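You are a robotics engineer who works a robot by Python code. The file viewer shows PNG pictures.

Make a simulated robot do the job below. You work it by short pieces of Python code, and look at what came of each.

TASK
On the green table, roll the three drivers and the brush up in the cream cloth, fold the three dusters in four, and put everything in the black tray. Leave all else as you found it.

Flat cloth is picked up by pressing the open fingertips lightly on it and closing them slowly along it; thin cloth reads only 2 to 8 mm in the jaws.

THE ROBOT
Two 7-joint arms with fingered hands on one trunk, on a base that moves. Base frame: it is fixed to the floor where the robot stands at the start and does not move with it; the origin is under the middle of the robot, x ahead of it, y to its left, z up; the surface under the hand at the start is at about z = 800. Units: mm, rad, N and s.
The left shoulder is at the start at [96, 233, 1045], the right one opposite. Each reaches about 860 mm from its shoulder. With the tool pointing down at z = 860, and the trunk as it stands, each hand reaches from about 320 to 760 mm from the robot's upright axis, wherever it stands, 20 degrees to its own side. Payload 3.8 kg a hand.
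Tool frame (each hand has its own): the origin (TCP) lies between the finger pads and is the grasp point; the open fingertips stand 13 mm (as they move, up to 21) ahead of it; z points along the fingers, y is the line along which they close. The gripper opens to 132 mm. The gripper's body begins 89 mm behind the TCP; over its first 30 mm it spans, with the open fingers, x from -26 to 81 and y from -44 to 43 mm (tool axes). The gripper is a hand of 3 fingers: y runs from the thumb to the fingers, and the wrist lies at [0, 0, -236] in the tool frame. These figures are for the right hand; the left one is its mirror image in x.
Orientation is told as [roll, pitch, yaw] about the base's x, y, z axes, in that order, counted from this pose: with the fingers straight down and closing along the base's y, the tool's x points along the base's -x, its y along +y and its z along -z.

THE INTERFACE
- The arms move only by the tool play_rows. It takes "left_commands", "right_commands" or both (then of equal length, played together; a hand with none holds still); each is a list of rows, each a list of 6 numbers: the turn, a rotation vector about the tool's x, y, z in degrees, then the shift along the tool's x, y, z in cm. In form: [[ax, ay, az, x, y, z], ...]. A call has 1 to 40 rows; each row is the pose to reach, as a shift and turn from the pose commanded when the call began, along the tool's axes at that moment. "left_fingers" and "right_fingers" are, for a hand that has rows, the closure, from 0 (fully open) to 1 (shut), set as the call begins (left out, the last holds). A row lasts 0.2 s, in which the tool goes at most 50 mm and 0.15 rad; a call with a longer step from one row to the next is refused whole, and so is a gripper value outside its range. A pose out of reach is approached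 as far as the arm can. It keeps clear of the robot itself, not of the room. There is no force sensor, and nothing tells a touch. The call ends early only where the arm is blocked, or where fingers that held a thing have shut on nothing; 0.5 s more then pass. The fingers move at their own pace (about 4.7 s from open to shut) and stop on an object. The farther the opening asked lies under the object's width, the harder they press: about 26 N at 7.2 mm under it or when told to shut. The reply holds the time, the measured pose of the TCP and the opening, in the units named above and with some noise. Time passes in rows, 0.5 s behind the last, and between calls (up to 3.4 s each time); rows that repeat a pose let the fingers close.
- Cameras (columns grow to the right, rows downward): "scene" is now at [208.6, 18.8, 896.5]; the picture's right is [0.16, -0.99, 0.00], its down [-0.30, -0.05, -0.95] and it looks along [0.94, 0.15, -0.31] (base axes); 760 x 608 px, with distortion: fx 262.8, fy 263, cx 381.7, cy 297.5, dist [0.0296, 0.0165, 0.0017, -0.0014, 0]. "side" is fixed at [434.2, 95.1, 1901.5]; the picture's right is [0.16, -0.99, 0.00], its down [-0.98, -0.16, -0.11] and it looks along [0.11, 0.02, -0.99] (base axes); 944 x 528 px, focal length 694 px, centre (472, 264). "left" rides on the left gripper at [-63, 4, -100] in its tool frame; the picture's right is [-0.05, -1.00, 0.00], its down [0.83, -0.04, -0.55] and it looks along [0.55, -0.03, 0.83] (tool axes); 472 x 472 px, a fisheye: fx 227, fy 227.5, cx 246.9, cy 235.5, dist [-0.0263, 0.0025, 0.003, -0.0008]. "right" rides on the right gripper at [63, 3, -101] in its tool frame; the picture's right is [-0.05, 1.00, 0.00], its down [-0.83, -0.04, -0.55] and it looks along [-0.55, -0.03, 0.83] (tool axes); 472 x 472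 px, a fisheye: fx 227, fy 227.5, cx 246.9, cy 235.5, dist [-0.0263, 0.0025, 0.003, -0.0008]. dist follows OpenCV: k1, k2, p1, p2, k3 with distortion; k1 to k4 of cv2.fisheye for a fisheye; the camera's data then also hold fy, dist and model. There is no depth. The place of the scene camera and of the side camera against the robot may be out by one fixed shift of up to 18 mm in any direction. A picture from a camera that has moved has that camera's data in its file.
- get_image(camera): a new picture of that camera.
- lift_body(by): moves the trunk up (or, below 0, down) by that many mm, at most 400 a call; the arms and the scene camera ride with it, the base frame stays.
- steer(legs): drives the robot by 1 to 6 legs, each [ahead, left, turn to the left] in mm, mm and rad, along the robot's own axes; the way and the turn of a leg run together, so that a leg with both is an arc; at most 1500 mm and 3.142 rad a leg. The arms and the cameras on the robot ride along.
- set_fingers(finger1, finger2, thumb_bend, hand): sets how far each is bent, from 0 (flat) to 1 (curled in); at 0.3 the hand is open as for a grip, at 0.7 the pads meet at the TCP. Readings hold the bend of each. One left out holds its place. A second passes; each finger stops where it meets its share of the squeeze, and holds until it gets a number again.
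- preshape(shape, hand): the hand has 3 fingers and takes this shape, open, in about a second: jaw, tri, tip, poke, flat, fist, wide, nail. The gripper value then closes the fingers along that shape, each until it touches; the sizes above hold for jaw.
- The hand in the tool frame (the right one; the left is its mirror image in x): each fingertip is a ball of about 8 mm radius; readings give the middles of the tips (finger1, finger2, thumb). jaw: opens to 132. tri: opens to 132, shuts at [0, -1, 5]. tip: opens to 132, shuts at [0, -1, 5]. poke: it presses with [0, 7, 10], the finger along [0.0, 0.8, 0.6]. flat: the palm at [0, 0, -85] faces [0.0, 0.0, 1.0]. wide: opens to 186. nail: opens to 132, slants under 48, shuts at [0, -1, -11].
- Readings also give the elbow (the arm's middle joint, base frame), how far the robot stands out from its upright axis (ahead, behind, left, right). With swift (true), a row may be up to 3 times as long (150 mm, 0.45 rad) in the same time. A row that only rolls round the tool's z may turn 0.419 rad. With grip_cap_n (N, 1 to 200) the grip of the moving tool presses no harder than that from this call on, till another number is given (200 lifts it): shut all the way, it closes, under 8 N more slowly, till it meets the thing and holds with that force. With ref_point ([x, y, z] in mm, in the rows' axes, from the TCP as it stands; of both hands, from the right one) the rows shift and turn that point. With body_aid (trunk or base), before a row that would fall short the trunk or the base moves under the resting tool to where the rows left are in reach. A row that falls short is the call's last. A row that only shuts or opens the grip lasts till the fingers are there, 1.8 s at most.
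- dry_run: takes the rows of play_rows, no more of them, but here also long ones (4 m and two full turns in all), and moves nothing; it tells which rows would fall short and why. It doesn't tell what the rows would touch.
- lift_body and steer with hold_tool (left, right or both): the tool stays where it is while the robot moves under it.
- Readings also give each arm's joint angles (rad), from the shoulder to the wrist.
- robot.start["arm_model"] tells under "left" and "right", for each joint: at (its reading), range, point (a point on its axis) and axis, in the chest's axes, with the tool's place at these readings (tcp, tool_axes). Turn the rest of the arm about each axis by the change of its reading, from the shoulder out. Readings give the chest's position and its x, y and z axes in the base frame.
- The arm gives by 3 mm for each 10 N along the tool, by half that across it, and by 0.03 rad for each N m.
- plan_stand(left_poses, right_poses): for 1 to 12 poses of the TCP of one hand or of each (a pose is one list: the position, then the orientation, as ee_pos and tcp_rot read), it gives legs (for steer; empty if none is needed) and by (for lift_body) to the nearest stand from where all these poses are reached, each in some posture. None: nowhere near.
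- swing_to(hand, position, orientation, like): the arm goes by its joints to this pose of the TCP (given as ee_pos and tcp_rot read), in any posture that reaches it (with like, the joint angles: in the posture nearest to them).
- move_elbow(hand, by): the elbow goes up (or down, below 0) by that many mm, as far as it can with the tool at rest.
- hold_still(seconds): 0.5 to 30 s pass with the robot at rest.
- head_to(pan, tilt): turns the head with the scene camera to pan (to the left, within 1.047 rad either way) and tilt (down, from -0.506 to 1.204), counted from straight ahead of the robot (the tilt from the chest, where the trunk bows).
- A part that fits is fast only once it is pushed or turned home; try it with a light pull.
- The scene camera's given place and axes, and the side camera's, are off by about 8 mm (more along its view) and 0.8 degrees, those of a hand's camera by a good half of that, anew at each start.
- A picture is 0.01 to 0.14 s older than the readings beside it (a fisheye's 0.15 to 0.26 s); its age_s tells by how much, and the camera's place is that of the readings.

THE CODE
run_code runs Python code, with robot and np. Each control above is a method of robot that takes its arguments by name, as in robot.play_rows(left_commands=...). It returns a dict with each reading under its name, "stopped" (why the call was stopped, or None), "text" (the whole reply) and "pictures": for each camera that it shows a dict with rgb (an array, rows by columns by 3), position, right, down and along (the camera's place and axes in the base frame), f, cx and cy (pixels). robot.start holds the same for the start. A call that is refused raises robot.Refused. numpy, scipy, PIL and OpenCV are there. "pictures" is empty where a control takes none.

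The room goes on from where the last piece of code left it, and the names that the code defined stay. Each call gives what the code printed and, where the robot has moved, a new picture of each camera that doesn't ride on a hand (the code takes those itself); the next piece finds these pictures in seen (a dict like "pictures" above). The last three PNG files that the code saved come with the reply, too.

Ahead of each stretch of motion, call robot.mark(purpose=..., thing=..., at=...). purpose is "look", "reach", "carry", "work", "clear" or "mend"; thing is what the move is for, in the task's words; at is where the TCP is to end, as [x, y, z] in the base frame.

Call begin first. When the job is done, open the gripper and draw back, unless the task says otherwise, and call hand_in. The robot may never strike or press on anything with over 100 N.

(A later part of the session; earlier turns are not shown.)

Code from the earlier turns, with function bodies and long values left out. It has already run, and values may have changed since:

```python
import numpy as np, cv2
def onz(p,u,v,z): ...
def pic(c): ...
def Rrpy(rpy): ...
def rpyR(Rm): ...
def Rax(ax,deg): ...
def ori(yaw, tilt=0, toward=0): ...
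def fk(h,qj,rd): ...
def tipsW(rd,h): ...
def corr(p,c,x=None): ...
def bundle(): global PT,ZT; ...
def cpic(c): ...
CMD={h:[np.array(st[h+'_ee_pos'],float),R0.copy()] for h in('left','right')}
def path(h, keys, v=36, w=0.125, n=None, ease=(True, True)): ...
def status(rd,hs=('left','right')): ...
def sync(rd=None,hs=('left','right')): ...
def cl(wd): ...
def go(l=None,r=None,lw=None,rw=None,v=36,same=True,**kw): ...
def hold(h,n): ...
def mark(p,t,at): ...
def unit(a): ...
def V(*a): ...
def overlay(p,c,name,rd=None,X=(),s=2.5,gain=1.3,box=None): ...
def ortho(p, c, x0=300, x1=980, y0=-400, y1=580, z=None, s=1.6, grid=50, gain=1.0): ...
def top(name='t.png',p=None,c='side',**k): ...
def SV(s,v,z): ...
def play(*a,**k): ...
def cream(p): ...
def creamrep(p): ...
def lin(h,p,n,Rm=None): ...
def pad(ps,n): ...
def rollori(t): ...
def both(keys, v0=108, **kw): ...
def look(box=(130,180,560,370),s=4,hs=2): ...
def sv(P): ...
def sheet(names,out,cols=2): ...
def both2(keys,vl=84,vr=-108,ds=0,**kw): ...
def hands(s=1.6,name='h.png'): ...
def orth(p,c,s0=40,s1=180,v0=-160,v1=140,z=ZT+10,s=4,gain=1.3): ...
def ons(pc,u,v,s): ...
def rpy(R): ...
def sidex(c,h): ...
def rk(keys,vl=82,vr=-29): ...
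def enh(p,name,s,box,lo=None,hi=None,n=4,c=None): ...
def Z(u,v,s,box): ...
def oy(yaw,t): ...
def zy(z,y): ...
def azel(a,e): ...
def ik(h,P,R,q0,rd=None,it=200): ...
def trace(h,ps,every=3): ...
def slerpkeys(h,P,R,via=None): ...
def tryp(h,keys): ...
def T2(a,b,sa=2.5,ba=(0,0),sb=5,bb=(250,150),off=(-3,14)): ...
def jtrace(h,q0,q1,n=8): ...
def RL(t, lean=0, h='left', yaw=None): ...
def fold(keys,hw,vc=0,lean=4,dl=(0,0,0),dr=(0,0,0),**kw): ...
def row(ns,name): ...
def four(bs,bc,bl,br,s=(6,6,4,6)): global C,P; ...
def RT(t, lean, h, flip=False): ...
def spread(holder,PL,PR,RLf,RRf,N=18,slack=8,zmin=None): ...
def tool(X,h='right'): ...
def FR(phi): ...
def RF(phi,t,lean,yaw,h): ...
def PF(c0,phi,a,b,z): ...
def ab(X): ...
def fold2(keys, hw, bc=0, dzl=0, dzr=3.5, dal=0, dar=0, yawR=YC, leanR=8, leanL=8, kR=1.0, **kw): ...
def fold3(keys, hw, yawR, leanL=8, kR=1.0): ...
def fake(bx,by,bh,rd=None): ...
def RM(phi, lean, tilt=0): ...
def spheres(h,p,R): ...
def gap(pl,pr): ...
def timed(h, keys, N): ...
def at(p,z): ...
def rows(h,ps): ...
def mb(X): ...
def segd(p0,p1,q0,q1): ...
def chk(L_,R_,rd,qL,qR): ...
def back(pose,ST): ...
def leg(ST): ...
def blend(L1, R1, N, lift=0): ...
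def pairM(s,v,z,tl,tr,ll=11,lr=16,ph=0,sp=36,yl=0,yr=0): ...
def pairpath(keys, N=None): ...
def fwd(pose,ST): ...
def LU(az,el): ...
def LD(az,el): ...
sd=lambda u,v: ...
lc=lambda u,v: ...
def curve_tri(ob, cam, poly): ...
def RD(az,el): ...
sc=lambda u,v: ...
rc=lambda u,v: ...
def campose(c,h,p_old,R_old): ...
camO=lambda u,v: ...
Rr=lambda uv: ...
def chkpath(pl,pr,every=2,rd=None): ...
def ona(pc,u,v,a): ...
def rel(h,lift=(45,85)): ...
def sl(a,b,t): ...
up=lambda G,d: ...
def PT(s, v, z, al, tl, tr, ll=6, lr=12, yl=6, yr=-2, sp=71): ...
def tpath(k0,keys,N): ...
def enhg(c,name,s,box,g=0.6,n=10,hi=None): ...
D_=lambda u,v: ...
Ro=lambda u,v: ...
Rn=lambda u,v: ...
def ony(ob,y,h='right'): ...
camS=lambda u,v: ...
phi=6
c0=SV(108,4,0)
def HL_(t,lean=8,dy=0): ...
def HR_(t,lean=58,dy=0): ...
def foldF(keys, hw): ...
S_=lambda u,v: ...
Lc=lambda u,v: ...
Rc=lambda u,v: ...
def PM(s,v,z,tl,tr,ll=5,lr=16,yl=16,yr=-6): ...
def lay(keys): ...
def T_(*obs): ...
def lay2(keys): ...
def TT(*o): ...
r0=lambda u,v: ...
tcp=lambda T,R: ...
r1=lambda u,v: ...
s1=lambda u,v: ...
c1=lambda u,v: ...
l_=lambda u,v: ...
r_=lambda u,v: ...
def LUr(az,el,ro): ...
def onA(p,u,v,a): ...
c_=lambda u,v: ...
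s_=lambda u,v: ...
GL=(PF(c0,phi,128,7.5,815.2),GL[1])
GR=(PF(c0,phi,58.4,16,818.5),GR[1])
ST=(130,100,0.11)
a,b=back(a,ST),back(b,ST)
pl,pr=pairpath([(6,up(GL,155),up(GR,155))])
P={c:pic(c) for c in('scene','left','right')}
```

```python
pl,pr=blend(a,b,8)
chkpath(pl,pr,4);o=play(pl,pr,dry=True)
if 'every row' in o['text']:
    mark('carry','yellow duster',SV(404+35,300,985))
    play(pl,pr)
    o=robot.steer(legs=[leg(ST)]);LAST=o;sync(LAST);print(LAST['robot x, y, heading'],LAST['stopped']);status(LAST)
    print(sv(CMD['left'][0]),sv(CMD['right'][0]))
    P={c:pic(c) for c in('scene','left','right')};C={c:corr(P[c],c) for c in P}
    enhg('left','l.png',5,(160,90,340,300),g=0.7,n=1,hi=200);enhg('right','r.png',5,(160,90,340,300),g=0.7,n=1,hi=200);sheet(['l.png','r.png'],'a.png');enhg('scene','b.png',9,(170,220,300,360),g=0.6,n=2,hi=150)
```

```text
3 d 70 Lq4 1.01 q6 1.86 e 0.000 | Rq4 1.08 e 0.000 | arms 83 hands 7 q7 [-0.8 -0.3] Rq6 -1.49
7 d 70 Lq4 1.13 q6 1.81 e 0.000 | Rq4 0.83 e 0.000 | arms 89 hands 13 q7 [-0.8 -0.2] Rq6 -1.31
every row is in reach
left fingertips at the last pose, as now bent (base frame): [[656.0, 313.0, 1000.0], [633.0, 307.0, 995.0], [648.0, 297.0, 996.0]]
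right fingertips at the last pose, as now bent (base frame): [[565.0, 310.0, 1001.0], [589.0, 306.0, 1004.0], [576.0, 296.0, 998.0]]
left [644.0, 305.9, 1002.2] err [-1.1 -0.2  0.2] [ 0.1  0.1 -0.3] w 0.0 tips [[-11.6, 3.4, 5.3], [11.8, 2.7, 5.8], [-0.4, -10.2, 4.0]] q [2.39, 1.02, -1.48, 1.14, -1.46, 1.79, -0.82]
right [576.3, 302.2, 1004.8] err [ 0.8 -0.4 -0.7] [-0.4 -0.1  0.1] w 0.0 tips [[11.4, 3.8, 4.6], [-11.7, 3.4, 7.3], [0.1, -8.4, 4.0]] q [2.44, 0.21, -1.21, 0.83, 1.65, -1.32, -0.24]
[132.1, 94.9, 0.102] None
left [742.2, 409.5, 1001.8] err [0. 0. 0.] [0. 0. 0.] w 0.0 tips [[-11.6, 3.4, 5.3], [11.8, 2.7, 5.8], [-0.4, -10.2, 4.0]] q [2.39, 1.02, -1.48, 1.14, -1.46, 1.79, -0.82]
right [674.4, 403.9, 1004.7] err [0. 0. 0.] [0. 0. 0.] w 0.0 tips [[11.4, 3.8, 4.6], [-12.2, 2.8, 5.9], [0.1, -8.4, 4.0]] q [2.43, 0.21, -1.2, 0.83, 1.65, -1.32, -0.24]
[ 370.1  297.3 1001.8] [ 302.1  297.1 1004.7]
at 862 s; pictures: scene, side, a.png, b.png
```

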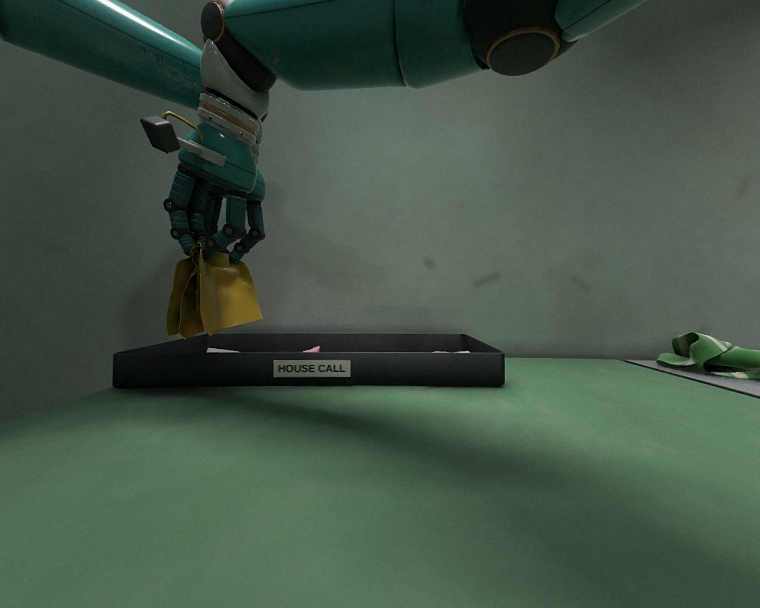

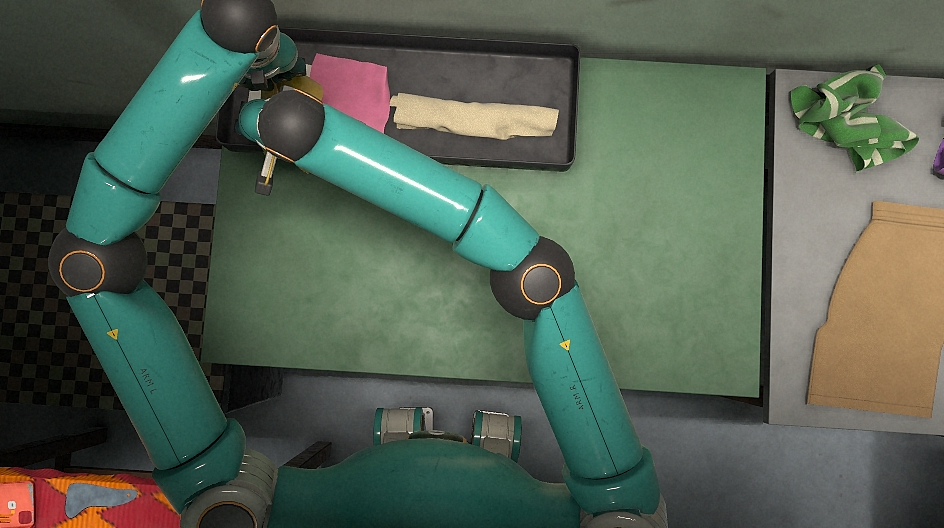

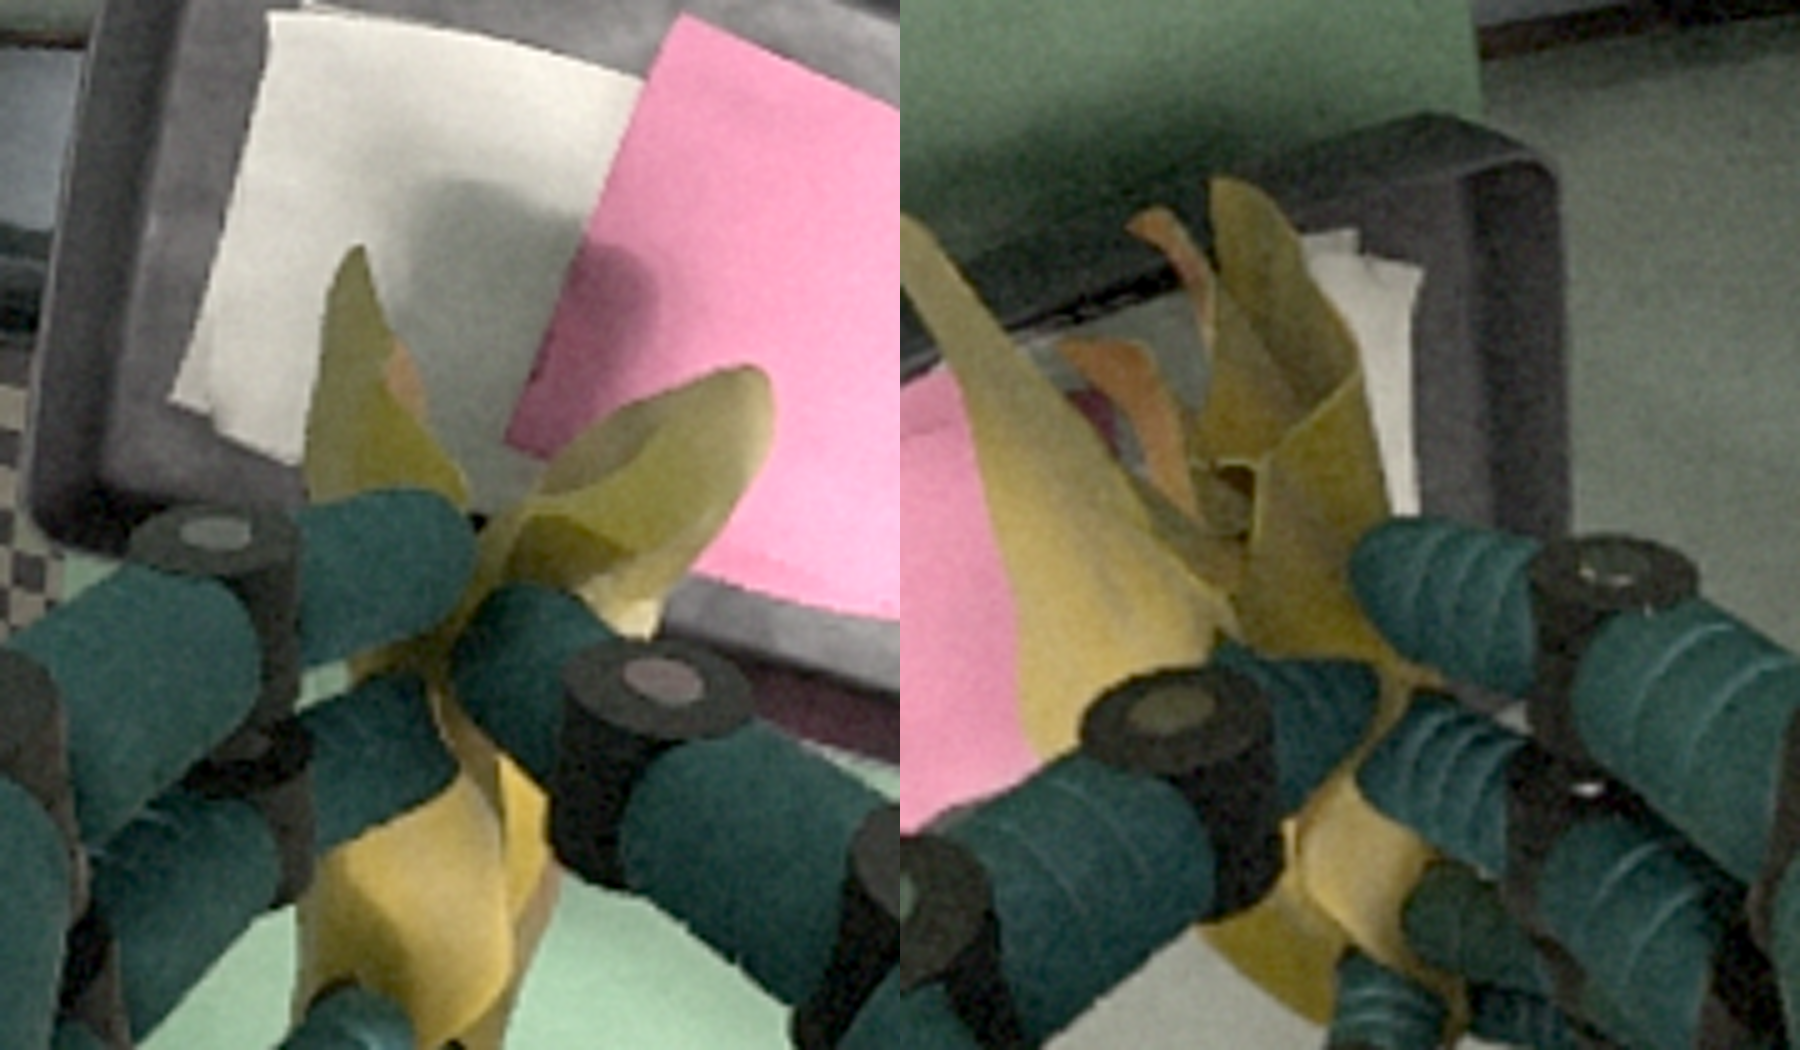

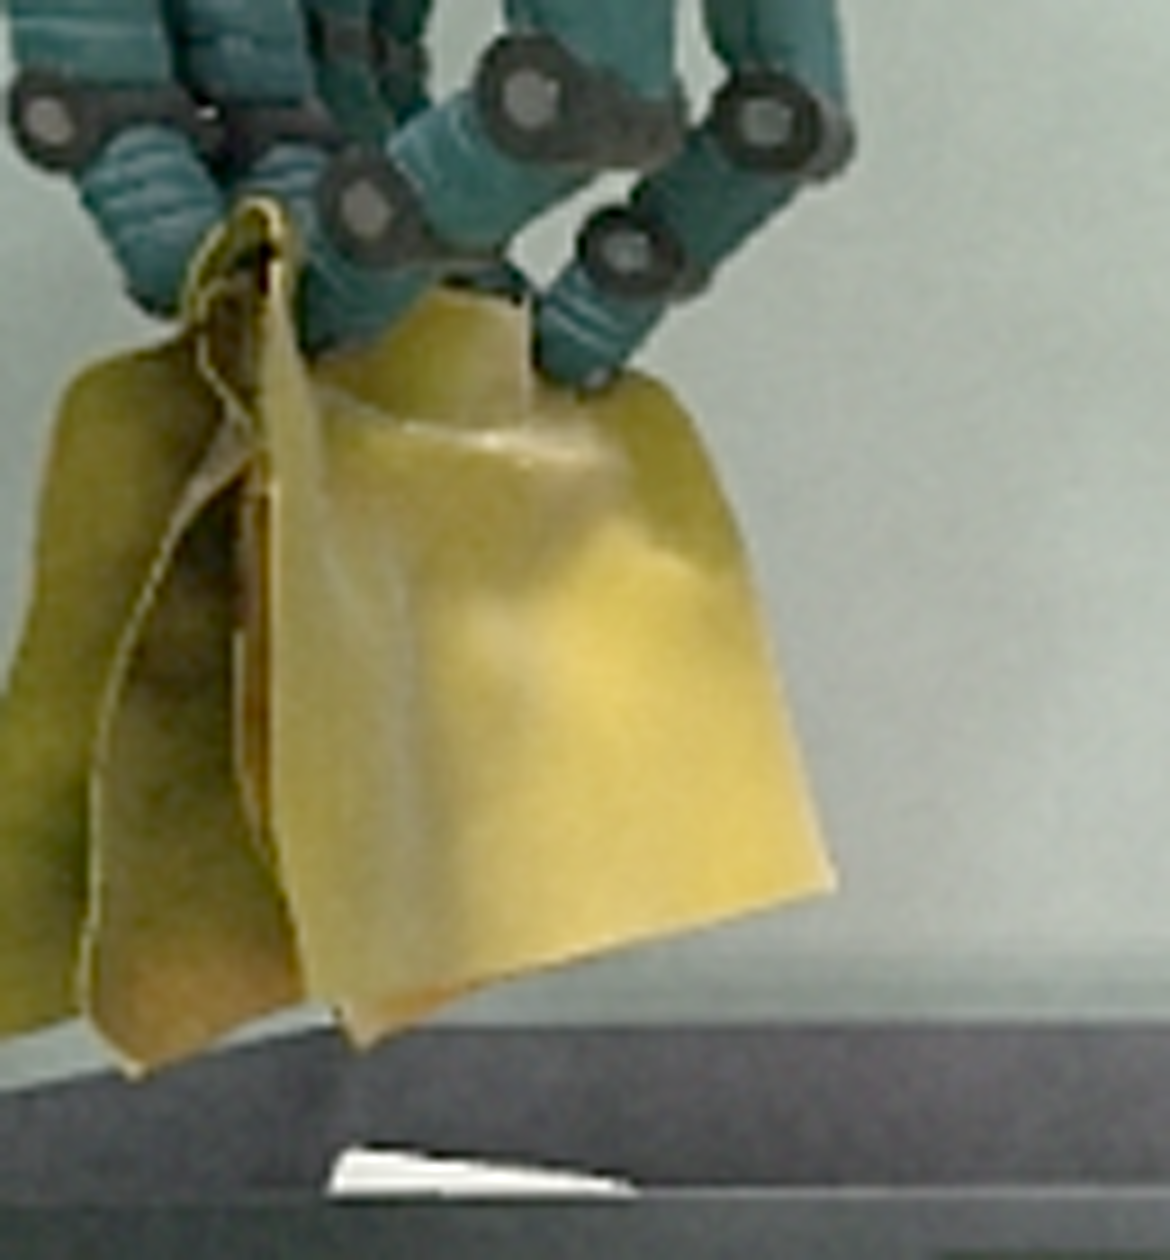

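```python
print('far -v',T_((C['scene'],262.1,317.8),(C['left'],311.5,163.5)))
for z in(885,895): print('far +v',sv(onz(C['left'],231,138.5,z)))
print('T-',T_((C['scene'],207.8,331.7),(C['right'],160.5,132.5)))
print('B-',T_((C['scene'],209.3,336.2),(C['right'],192,158.5)))
print('B+',T_((C['scene'],184.5,339.3),(C['right'],205.5,134.5)))
print('T+',T_((C['scene'],168,334),(C['right'],222.5,125.5)))
enhg('scene','b.png',10,(150,230,280,350),g=0.6,n=2,hi=150)
qL=np.array(LAST['left_joint angles']);qR=np.array(LAST['right_joint angles'])
for v,z,tl,tr in[(340,945,10,30),(360,945,12,34),(380,945,16,38),(340,945,25,42),(360,945,25,42)]:
    a,b=PM(406,v,z,tl,tr,ll=8,lr=20);print(v,z,tl,tr,chk(a,b,LAST,qL,qR))
```

```text
far -v (array([401.8, 258.6, 898.6]), array([0.7, 0.7]))
far +v [403.5 340.1 885. ]
far +v [404.2 338.  895. ]
T- (array([272.1, 267.7, 891.3]), array([3.6, 3.6]))
B- (array([310.8, 290.1, 880. ]), array([2., 2.]))
B+ (array([291.6, 308.9, 879.2]), array([1.6, 1.6]))
T+ (array([284.9, 324.5, 887.5]), array([1.5, 1.5]))
340 945 10 30 Lq4 0.75 q6 1.63 e 0.000 | Rq4 0.10 e 0.018 | arms 91 hands 9
360 945 12 34 Lq4 0.75 q6 1.63 e 0.000 | Rq4 0.03 e 0.029 | arms 94 hands 9
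380 945 16 38 Lq4 0.75 q6 1.63 e 0.000 | Rq4 0.03 e 0.044 | arms 93 hands 9
340 945 25 42 Lq4 0.79 q6 1.68 e 0.000 | Rq4 0.74 e 0.000 | arms 85 hands 9
360 945 25 42 Lq4 0.80 q6 1.67 e 0.000 | Rq4 0.56 e 0.000 | arms 83 hands 9
at 862 s; pictures: b.png
```

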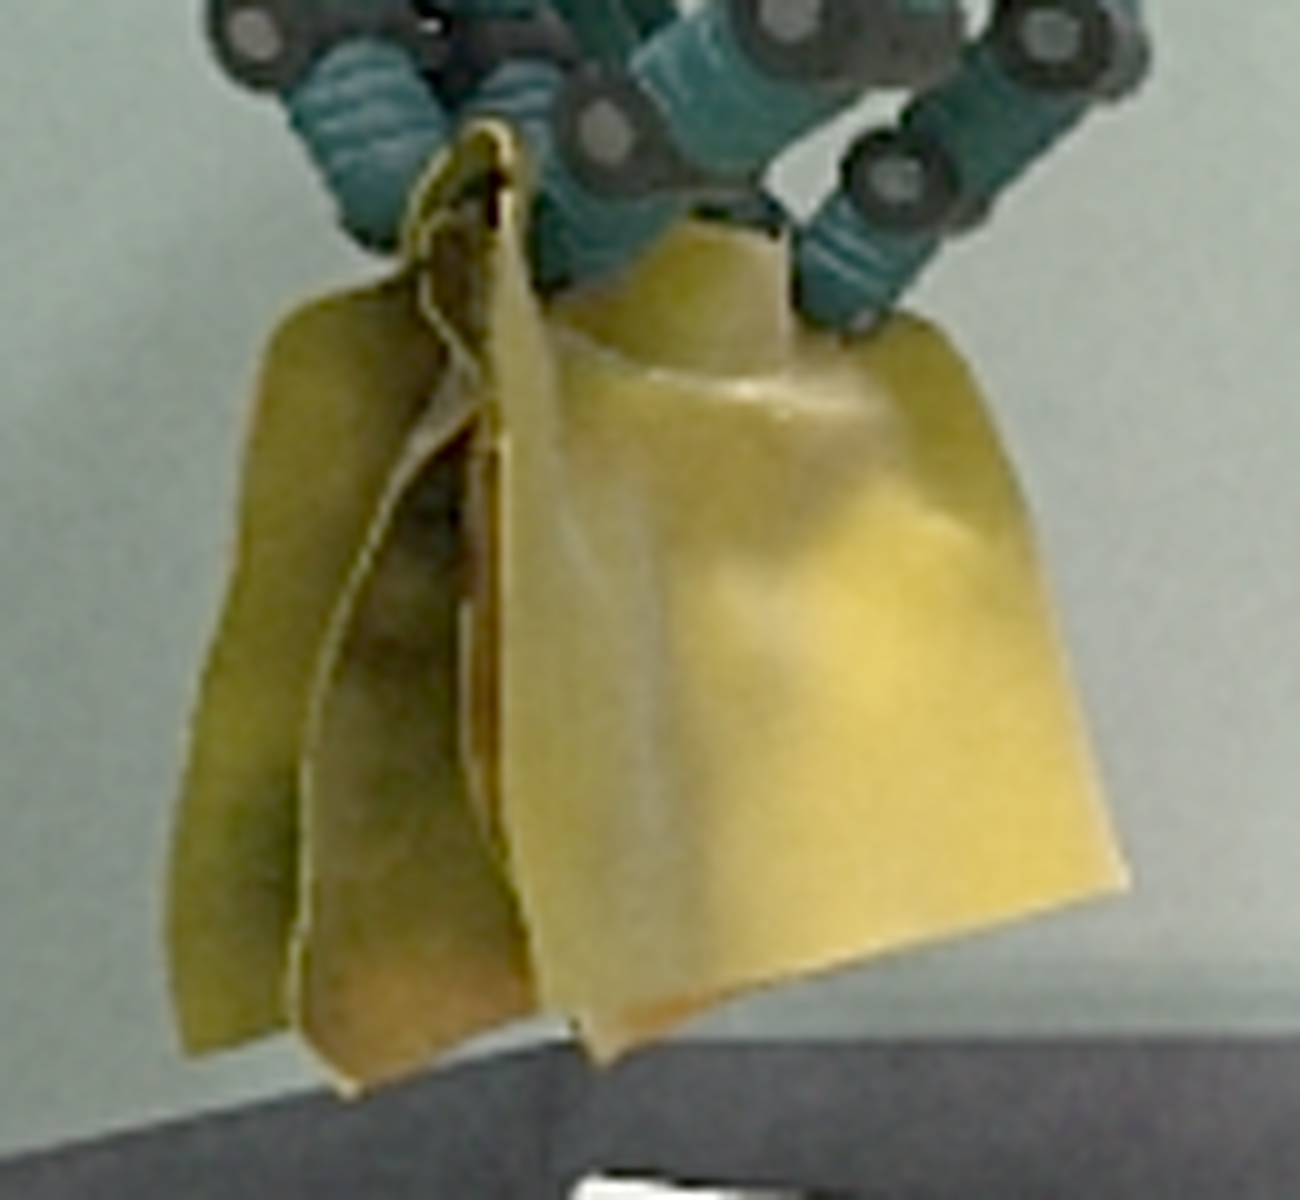

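```python
ks=[(4.5,386,315,996,17,34,7,18,14,-5),(8,408,325,964,24,42,8,20,16,-6)]
pl,pr=lay(ks);chkpath(pl,pr,2);o=play(pl,pr,dry=True)
if 'every row' in o['text']:
    mark('carry','yellow duster',pl[-1][0])
    play(pl,pr)
    P={c:pic(c) for c in('scene','left','right')};C={c:corr(P[c],c) for c in P}
    enhg('left','l.png',4,(130,70,370,320),g=0.7,n=1,hi=200);enhg('right','r.png',4,(110,70,350,320),g=0.7,n=1,hi=200);sheet(['l.png','r.png'],'a.png');enhg('scene','b.png',10,(170,250,300,360),g=0.6,n=2,hi=150)
```

```text
1 d 69 Lq4 0.97 q6 1.78 e 0.000 | Rq4 0.75 e 0.000 | arms 87 hands 12 q7 [-0.9 -0.3] Rq6 -1.24
3 d 70 Lq4 0.83 q6 1.77 e 0.000 | Rq4 0.72 e 0.000 | arms 83 hands 12 q7 [-0.9 -0.3] Rq6 -1.16
5 d 70 Lq4 0.73 q6 1.75 e 0.000 | Rq4 0.74 e 0.000 | arms 82 hands 11 q7 [-1.  -0.3] Rq6 -1.06
7 d 70 Lq4 0.71 q6 1.71 e 0.000 | Rq4 0.80 e 0.000 | arms 85 hands 9 q7 [-0.9 -0.2] Rq6 -0.93
every row is in reach
left fingertips at the last pose, as now bent (base frame): [[822.0, 451.0, 964.0], [800.0, 444.0, 957.0], [816.0, 436.0, 956.0]]
right fingertips at the last pose, as now bent (base frame): [[733.0, 446.0, 965.0], [756.0, 440.0, 968.0], [743.0, 433.0, 959.0]]
left [811.6, 442.9, 964.7] err [-0.9  0.1  0.7] [-0.   0.1  0.1] w 0.0 tips [[-11.6, 3.4, 5.3], [11.3, 5.0, 6.3], [-0.4, -10.2, 4.0]] q [2.34, 0.75, -1.62, 0.71, -1.67, 1.71, -0.95]
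right [744.4, 436.6, 967.8] err [ 1.3 -0.7  0.3] [-0.1 -0.2  0.2] w 0.0 tips [[11.4, 3.8, 4.6], [-12.4, 3.0, 6.3], [0.1, -8.4, 4.0]] q [2.25, 0.22, -1.16, 0.8, 1.52, -0.95, -0.22]
at 864 s; pictures: scene, side, a.png, b.png
```

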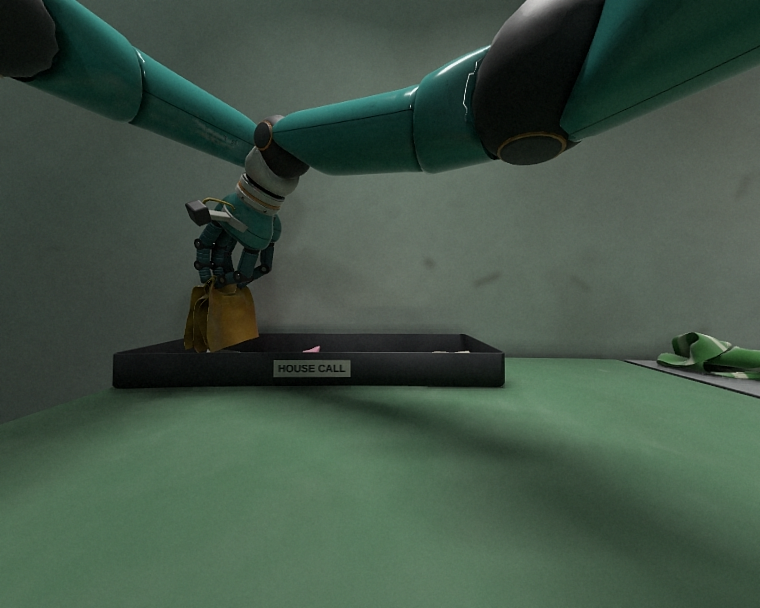

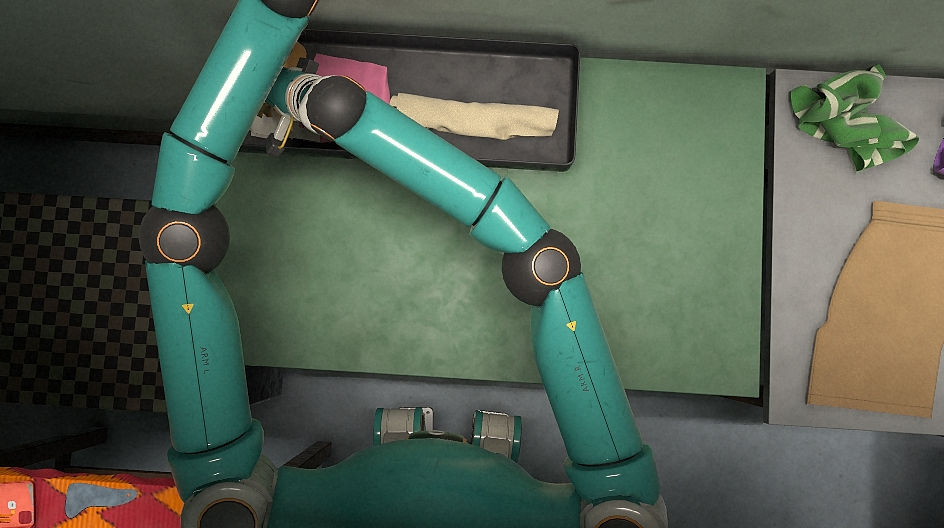

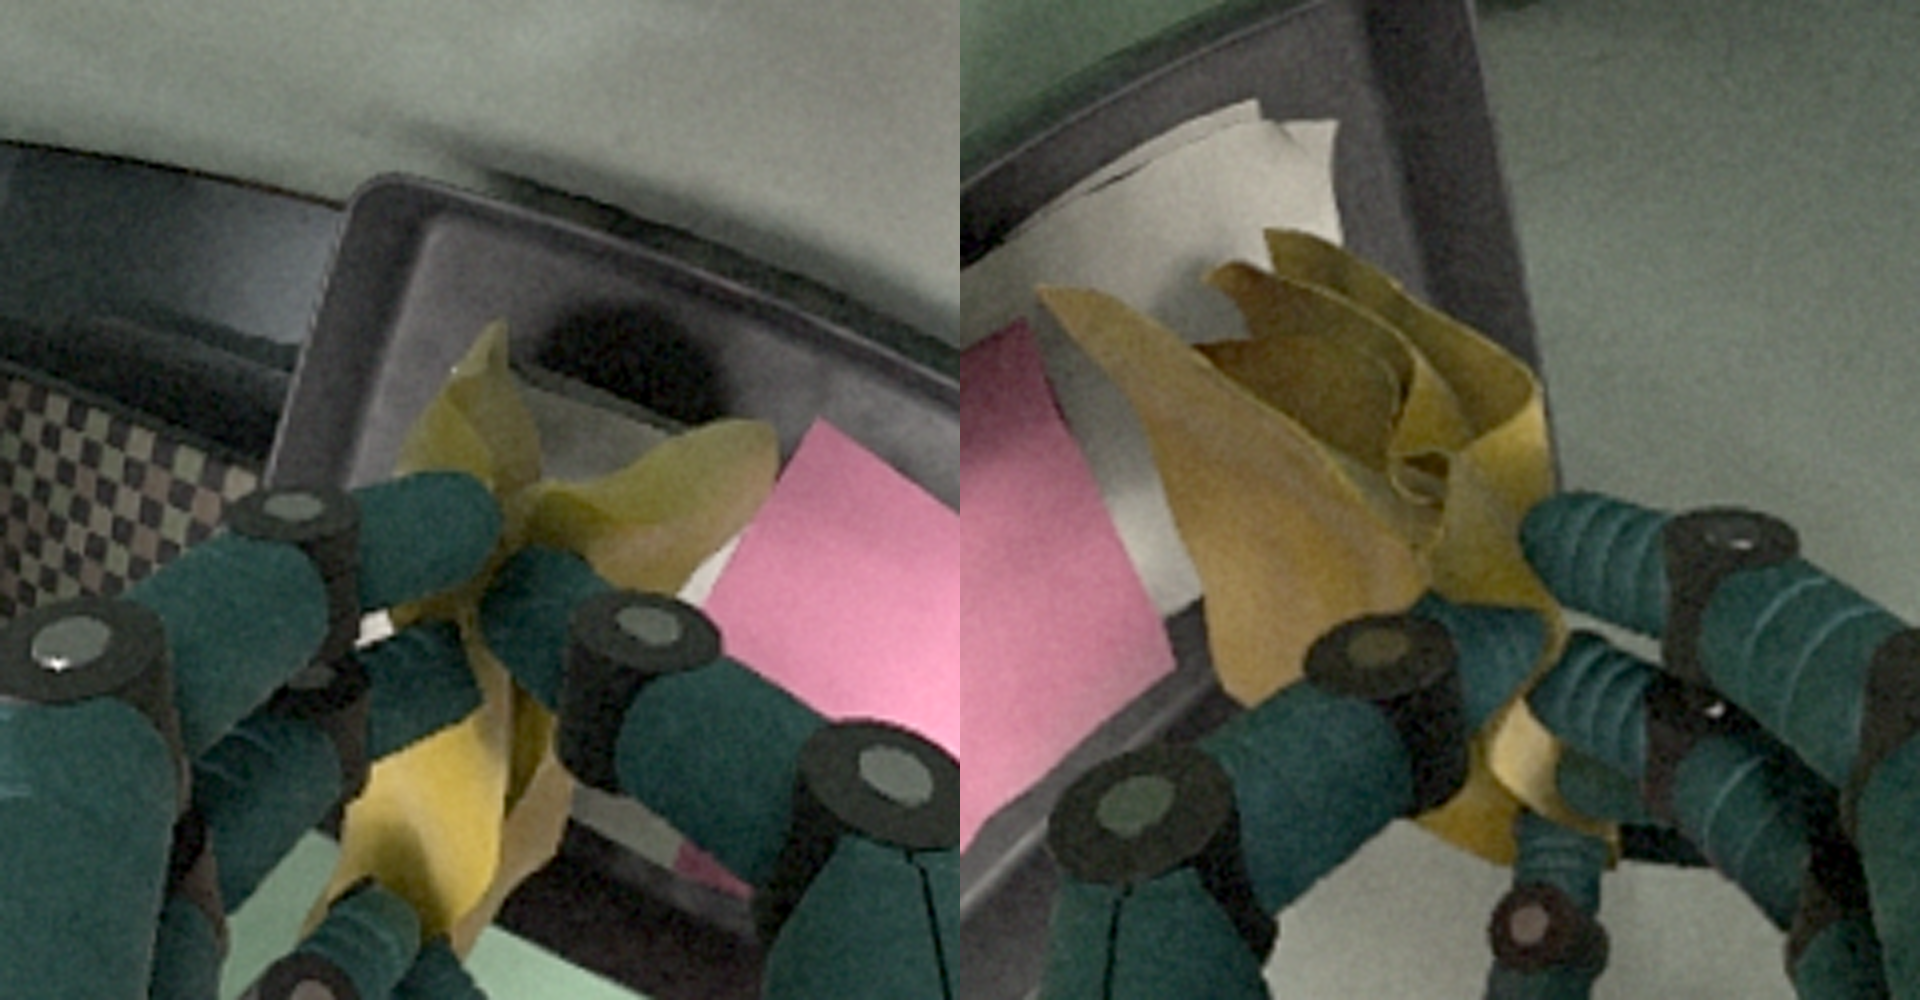

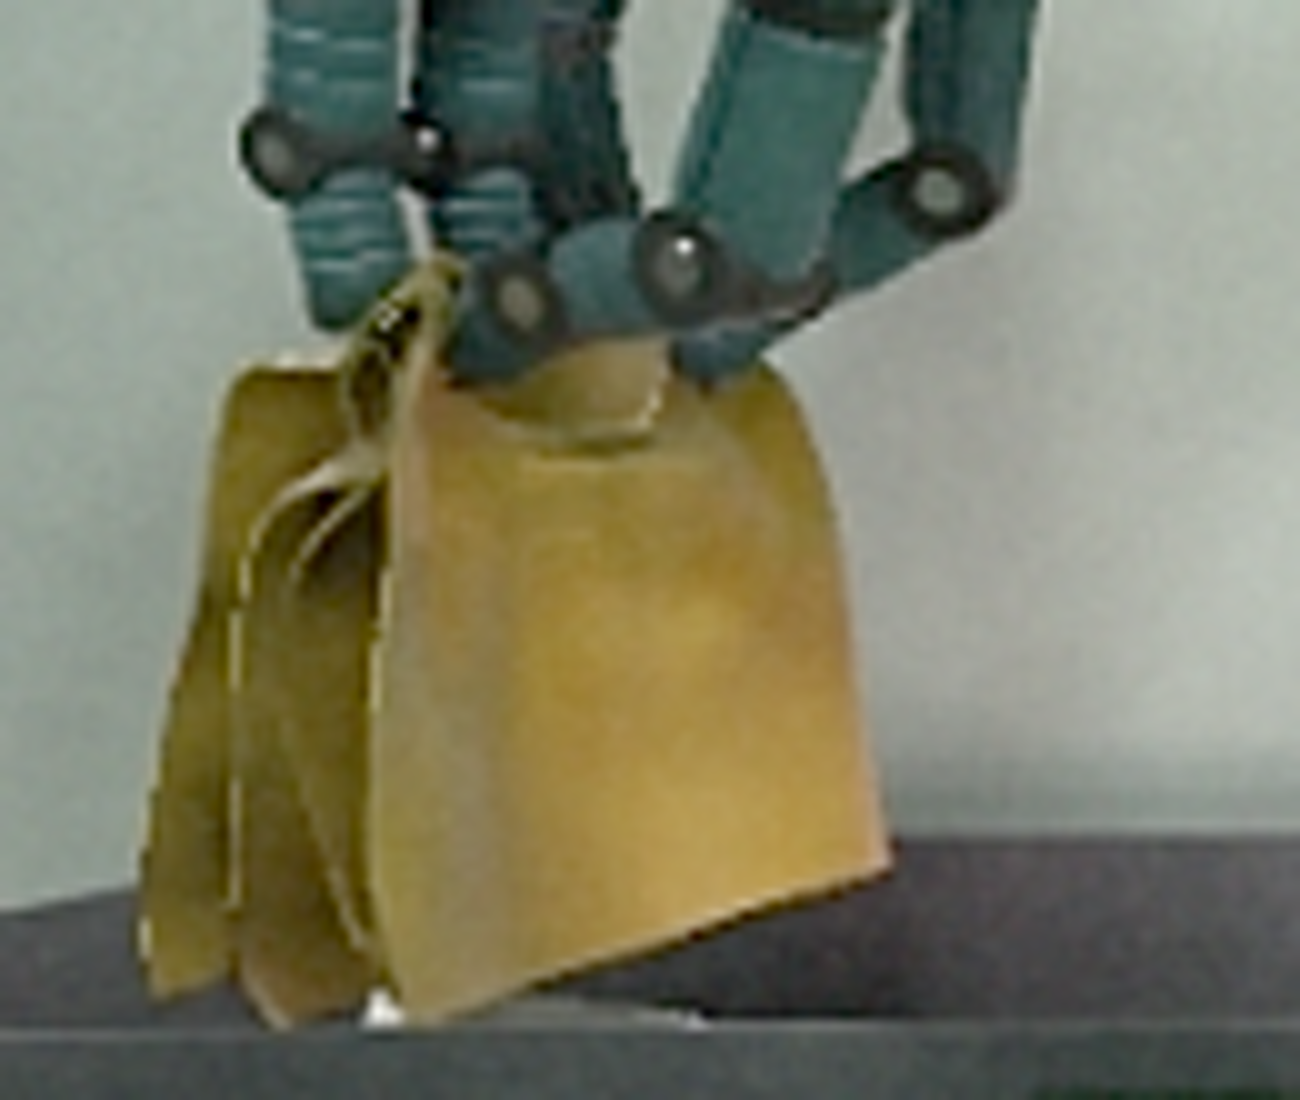

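```python
l_=lambda u,v:(C['left'],130+u/4-.5,70+v/4-.5);r_=lambda u,v:(C['right'],110+(u-960)/4-.5,70+v/4-.5);c_=lambda u,v:(C['scene'],170+u/10-.5,250+v/10-.5)
print('far -v',T_(c_(890,865),l_(772,428)))
print('far +v',sv(onz(*l_(500,318),860)))
print('T-',T_(c_(410,1025),r_(1037,288)),sv(onz(*r_(1037,288),850)))
print('B+',T_(c_(285,1030),r_(1207,278)))
print('T+',T_(c_(158,1000),r_(1265,228)))
print('B-',sv(onz(*r_(1197,348),845)))
print('pink',T_(l_(820,417),r_(1175,667)),sv(onz(*r_(1025,317),822)))
```

```text
far -v (array([475.1, 300.2, 855.3]), array([0.1, 0.1]))
far +v [474.7 369.9 860. ]
T- (array([340.2, 307.3, 851.7]), array([1.2, 1.2])) [340.1 308.5 850. ]
B+ (array([362.2, 342.2, 846.4]), array([1.7, 1.7]))
T+ (array([355.7, 356.7, 852.8]), array([1.4, 1.4]))
B- [376.  335.5 845. ]
pink (array([481.7, 291.4, 813.6]), array([2.3, 2.3])) [354.2 307.7 822. ]
at 864 s; pictures: none, as the robot has not moved
```

```python
ks=[(2.2,408,312,942,24,42,8,20,16,-6),(4,408,298,931,24,42,8,20,16,-6),(6.6,408,269,927,23,41,8,20,16,-6),(9.2,408,241,917,21,38,8,20,16,-6),(11.8,408,214,897,19,35,8,20,16,-6),(14.2,408,192,872,17,32,8,20,16,-6),(16.2,408,179,853,16,30,8,20,16,-6),(18,408,172,845,16,29,8,20,16,-6)]
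pl,pr=lay(ks);chkpath(pl,pr,4);o=play(pl,pr,dry=True)
if 'every row' in o['text']:
    mark('carry','yellow duster',pl[-1][0])
    play(pl[:9],pr[:9],quiet=True)
    P={c:pic(c) for c in('scene','left','right')};C={c:corr(P[c],c) for c in P}
    enhg('left','l.png',4,(100,70,340,320),g=0.7,n=1,hi=200);enhg('right','r.png',4,(160,70,400,320),g=0.7,n=1,hi=200);sheet(['l.png','r.png'],'a.png');enhg('scene','b.png',10,(200,270,330,365),g=0.6,n=1,hi=150)
```

```text
3 d 70 Lq4 0.76 q6 1.68 e 0.000 | Rq4 0.99 e 0.000 | arms 93 hands 9 q7 [-0.9 -0.1] Rq6 -0.90
7 d 70 Lq4 0.71 q6 1.68 e 0.000 | Rq4 1.16 e 0.000 | arms 95 hands 9 q7 [-0.8 -0.1] Rq6 -0.93
11 d 70 Lq4 0.67 q6 1.64 e 0.000 | Rq4 1.26 e 0.000 | arms 96 hands 10 q7 [-0.8 -0.1] Rq6 -0.97
15 d 70 Lq4 0.65 q6 1.58 e 0.000 | Rq4 1.32 e 0.000 | arms 96 hands 10 q7 [-0.7 -0.1] Rq6 -0.98
17 d 70 Lq4 0.63 q6 1.57 e 0.000 | Rq4 1.34 e 0.000 | arms 93 hands 10 q7 [-0.7 -0.1] Rq6 -0.99
every row is in reach
left fingertips at the last pose, as now bent (base frame): [[834.0, 298.0, 844.0], [812.0, 291.0, 838.0], [828.0, 282.0, 839.0]]
right fingertips at the last pose, as now bent (base frame): [[745.0, 293.0, 844.0], [768.0, 288.0, 848.0], [756.0, 279.0, 841.0]]
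at 867 s; pictures: scene, side, a.png, b.png
```

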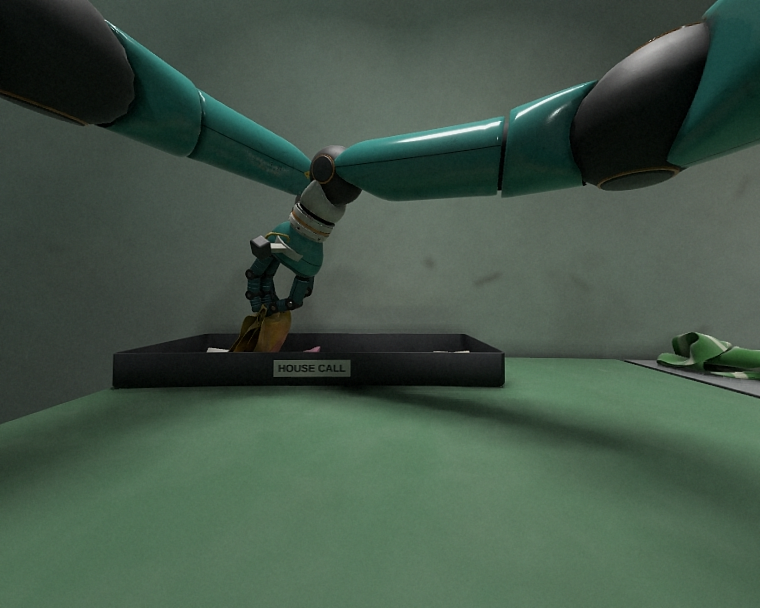

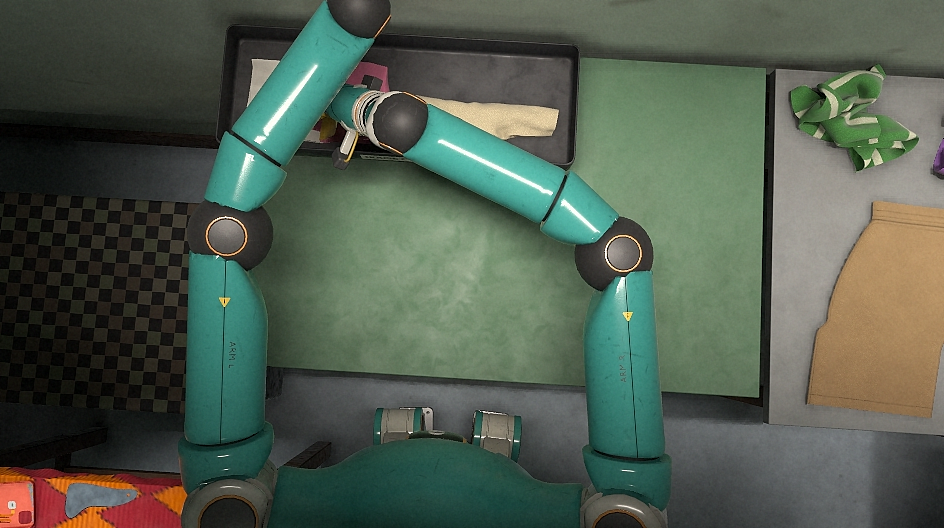

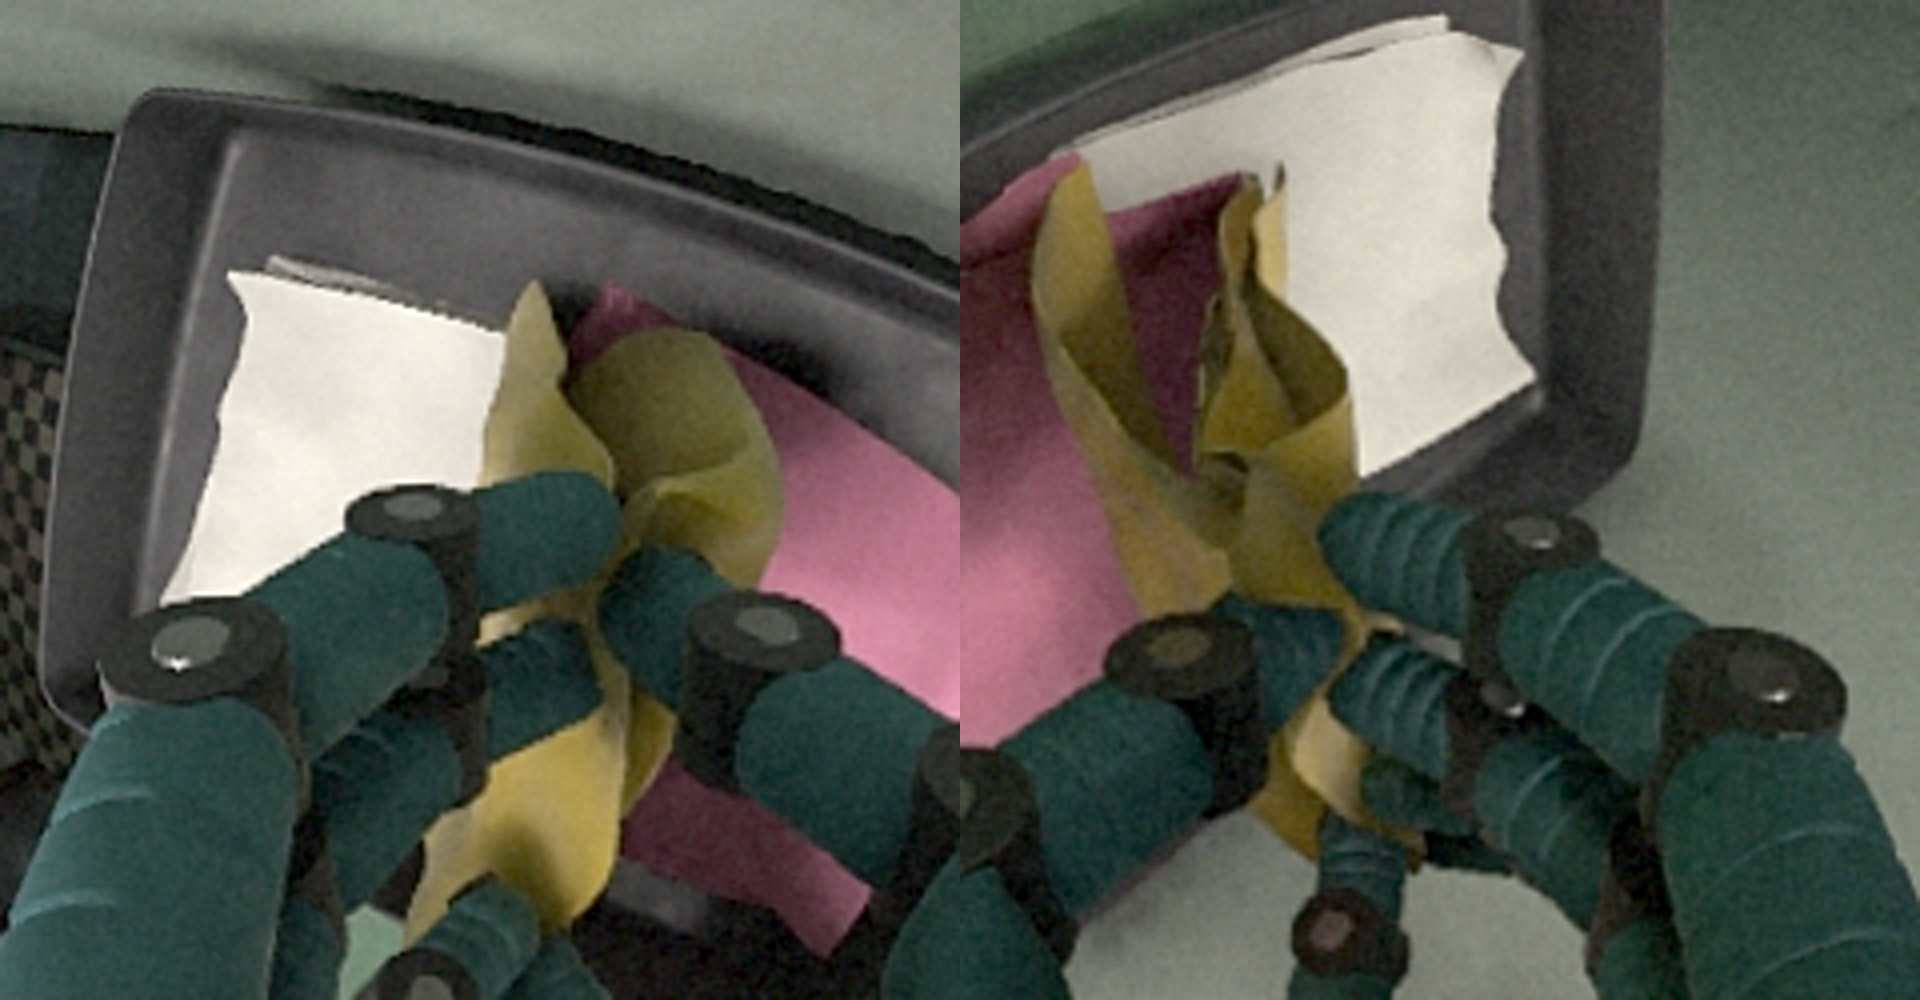

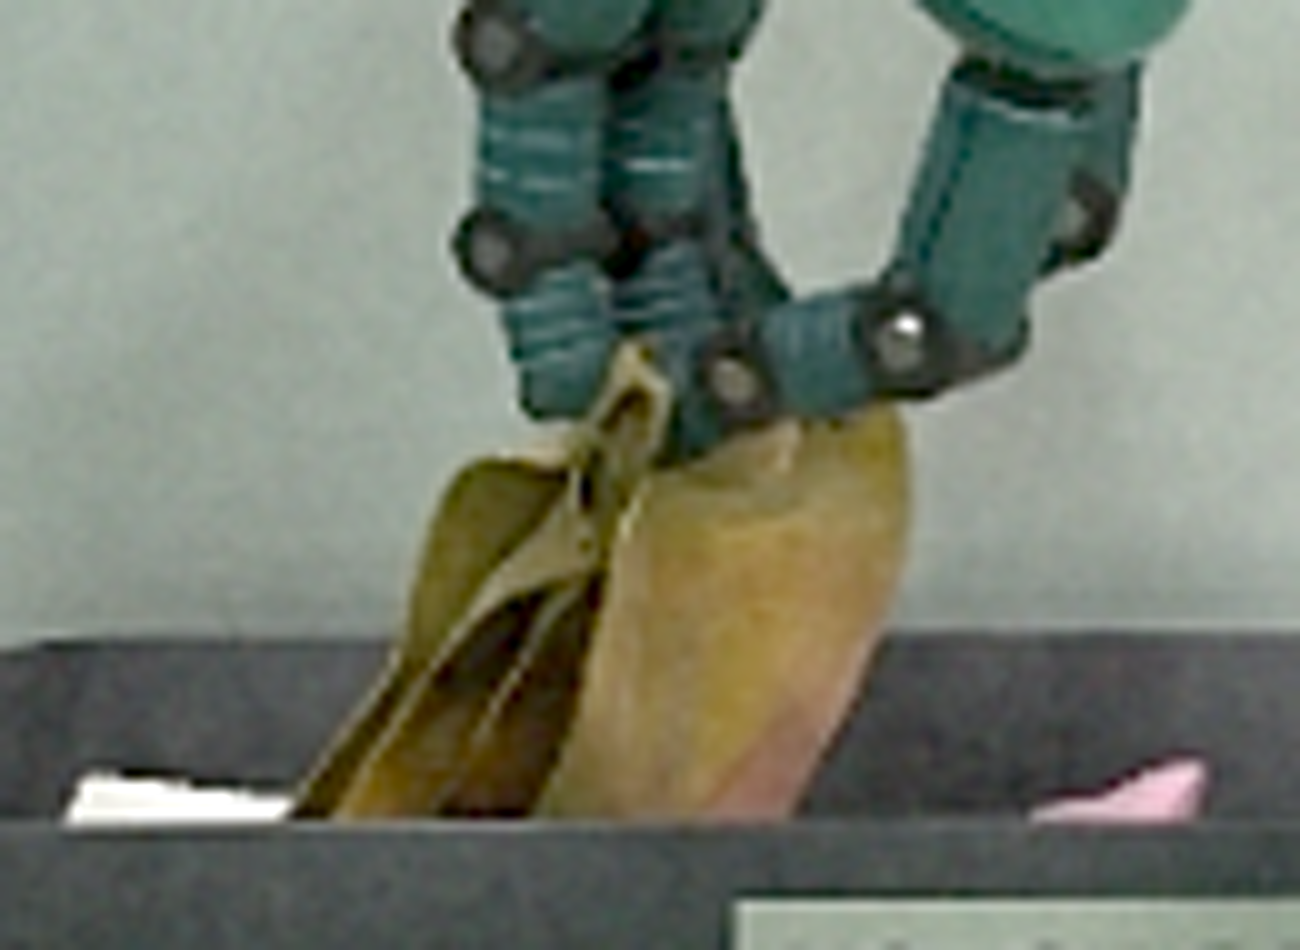

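```python
play(pl[9:],pr[9:])
P={c:pic(c) for c in('scene','left','right','side')};C={c:corr(P[c],c) for c in P}
enhg('right','a.png',5,(200,80,440,320),g=0.7,hi=200,n=2);enhg('left','b.png',4,(40,80,350,370),g=0.7,hi=200,n=2)
```

```text
left [822.9, 289.6, 845.0] err [-1.6 -0.6  0. ] [0.2 0.2 0.1] w 0.0 tips [[-11.6, 3.4, 5.3], [11.3, 5.0, 6.3], [-0.4, -10.2, 4.0]] q [2.2, 0.48, -1.56, 0.64, -1.63, 1.58, -0.71]
right [756.6, 285.0, 848.6] err [1.5 0.2 0.1] [ 0.2 -0.1  0. ] w 0.0 tips [[11.4, 3.8, 4.6], [-12.5, 3.5, 6.8], [0.1, -8.4, 4.0]] q [2.08, 0.6, -1.35, 1.33, 1.41, -0.96, -0.1]
at 869 s; pictures: scene, side, a.png, b.png
```

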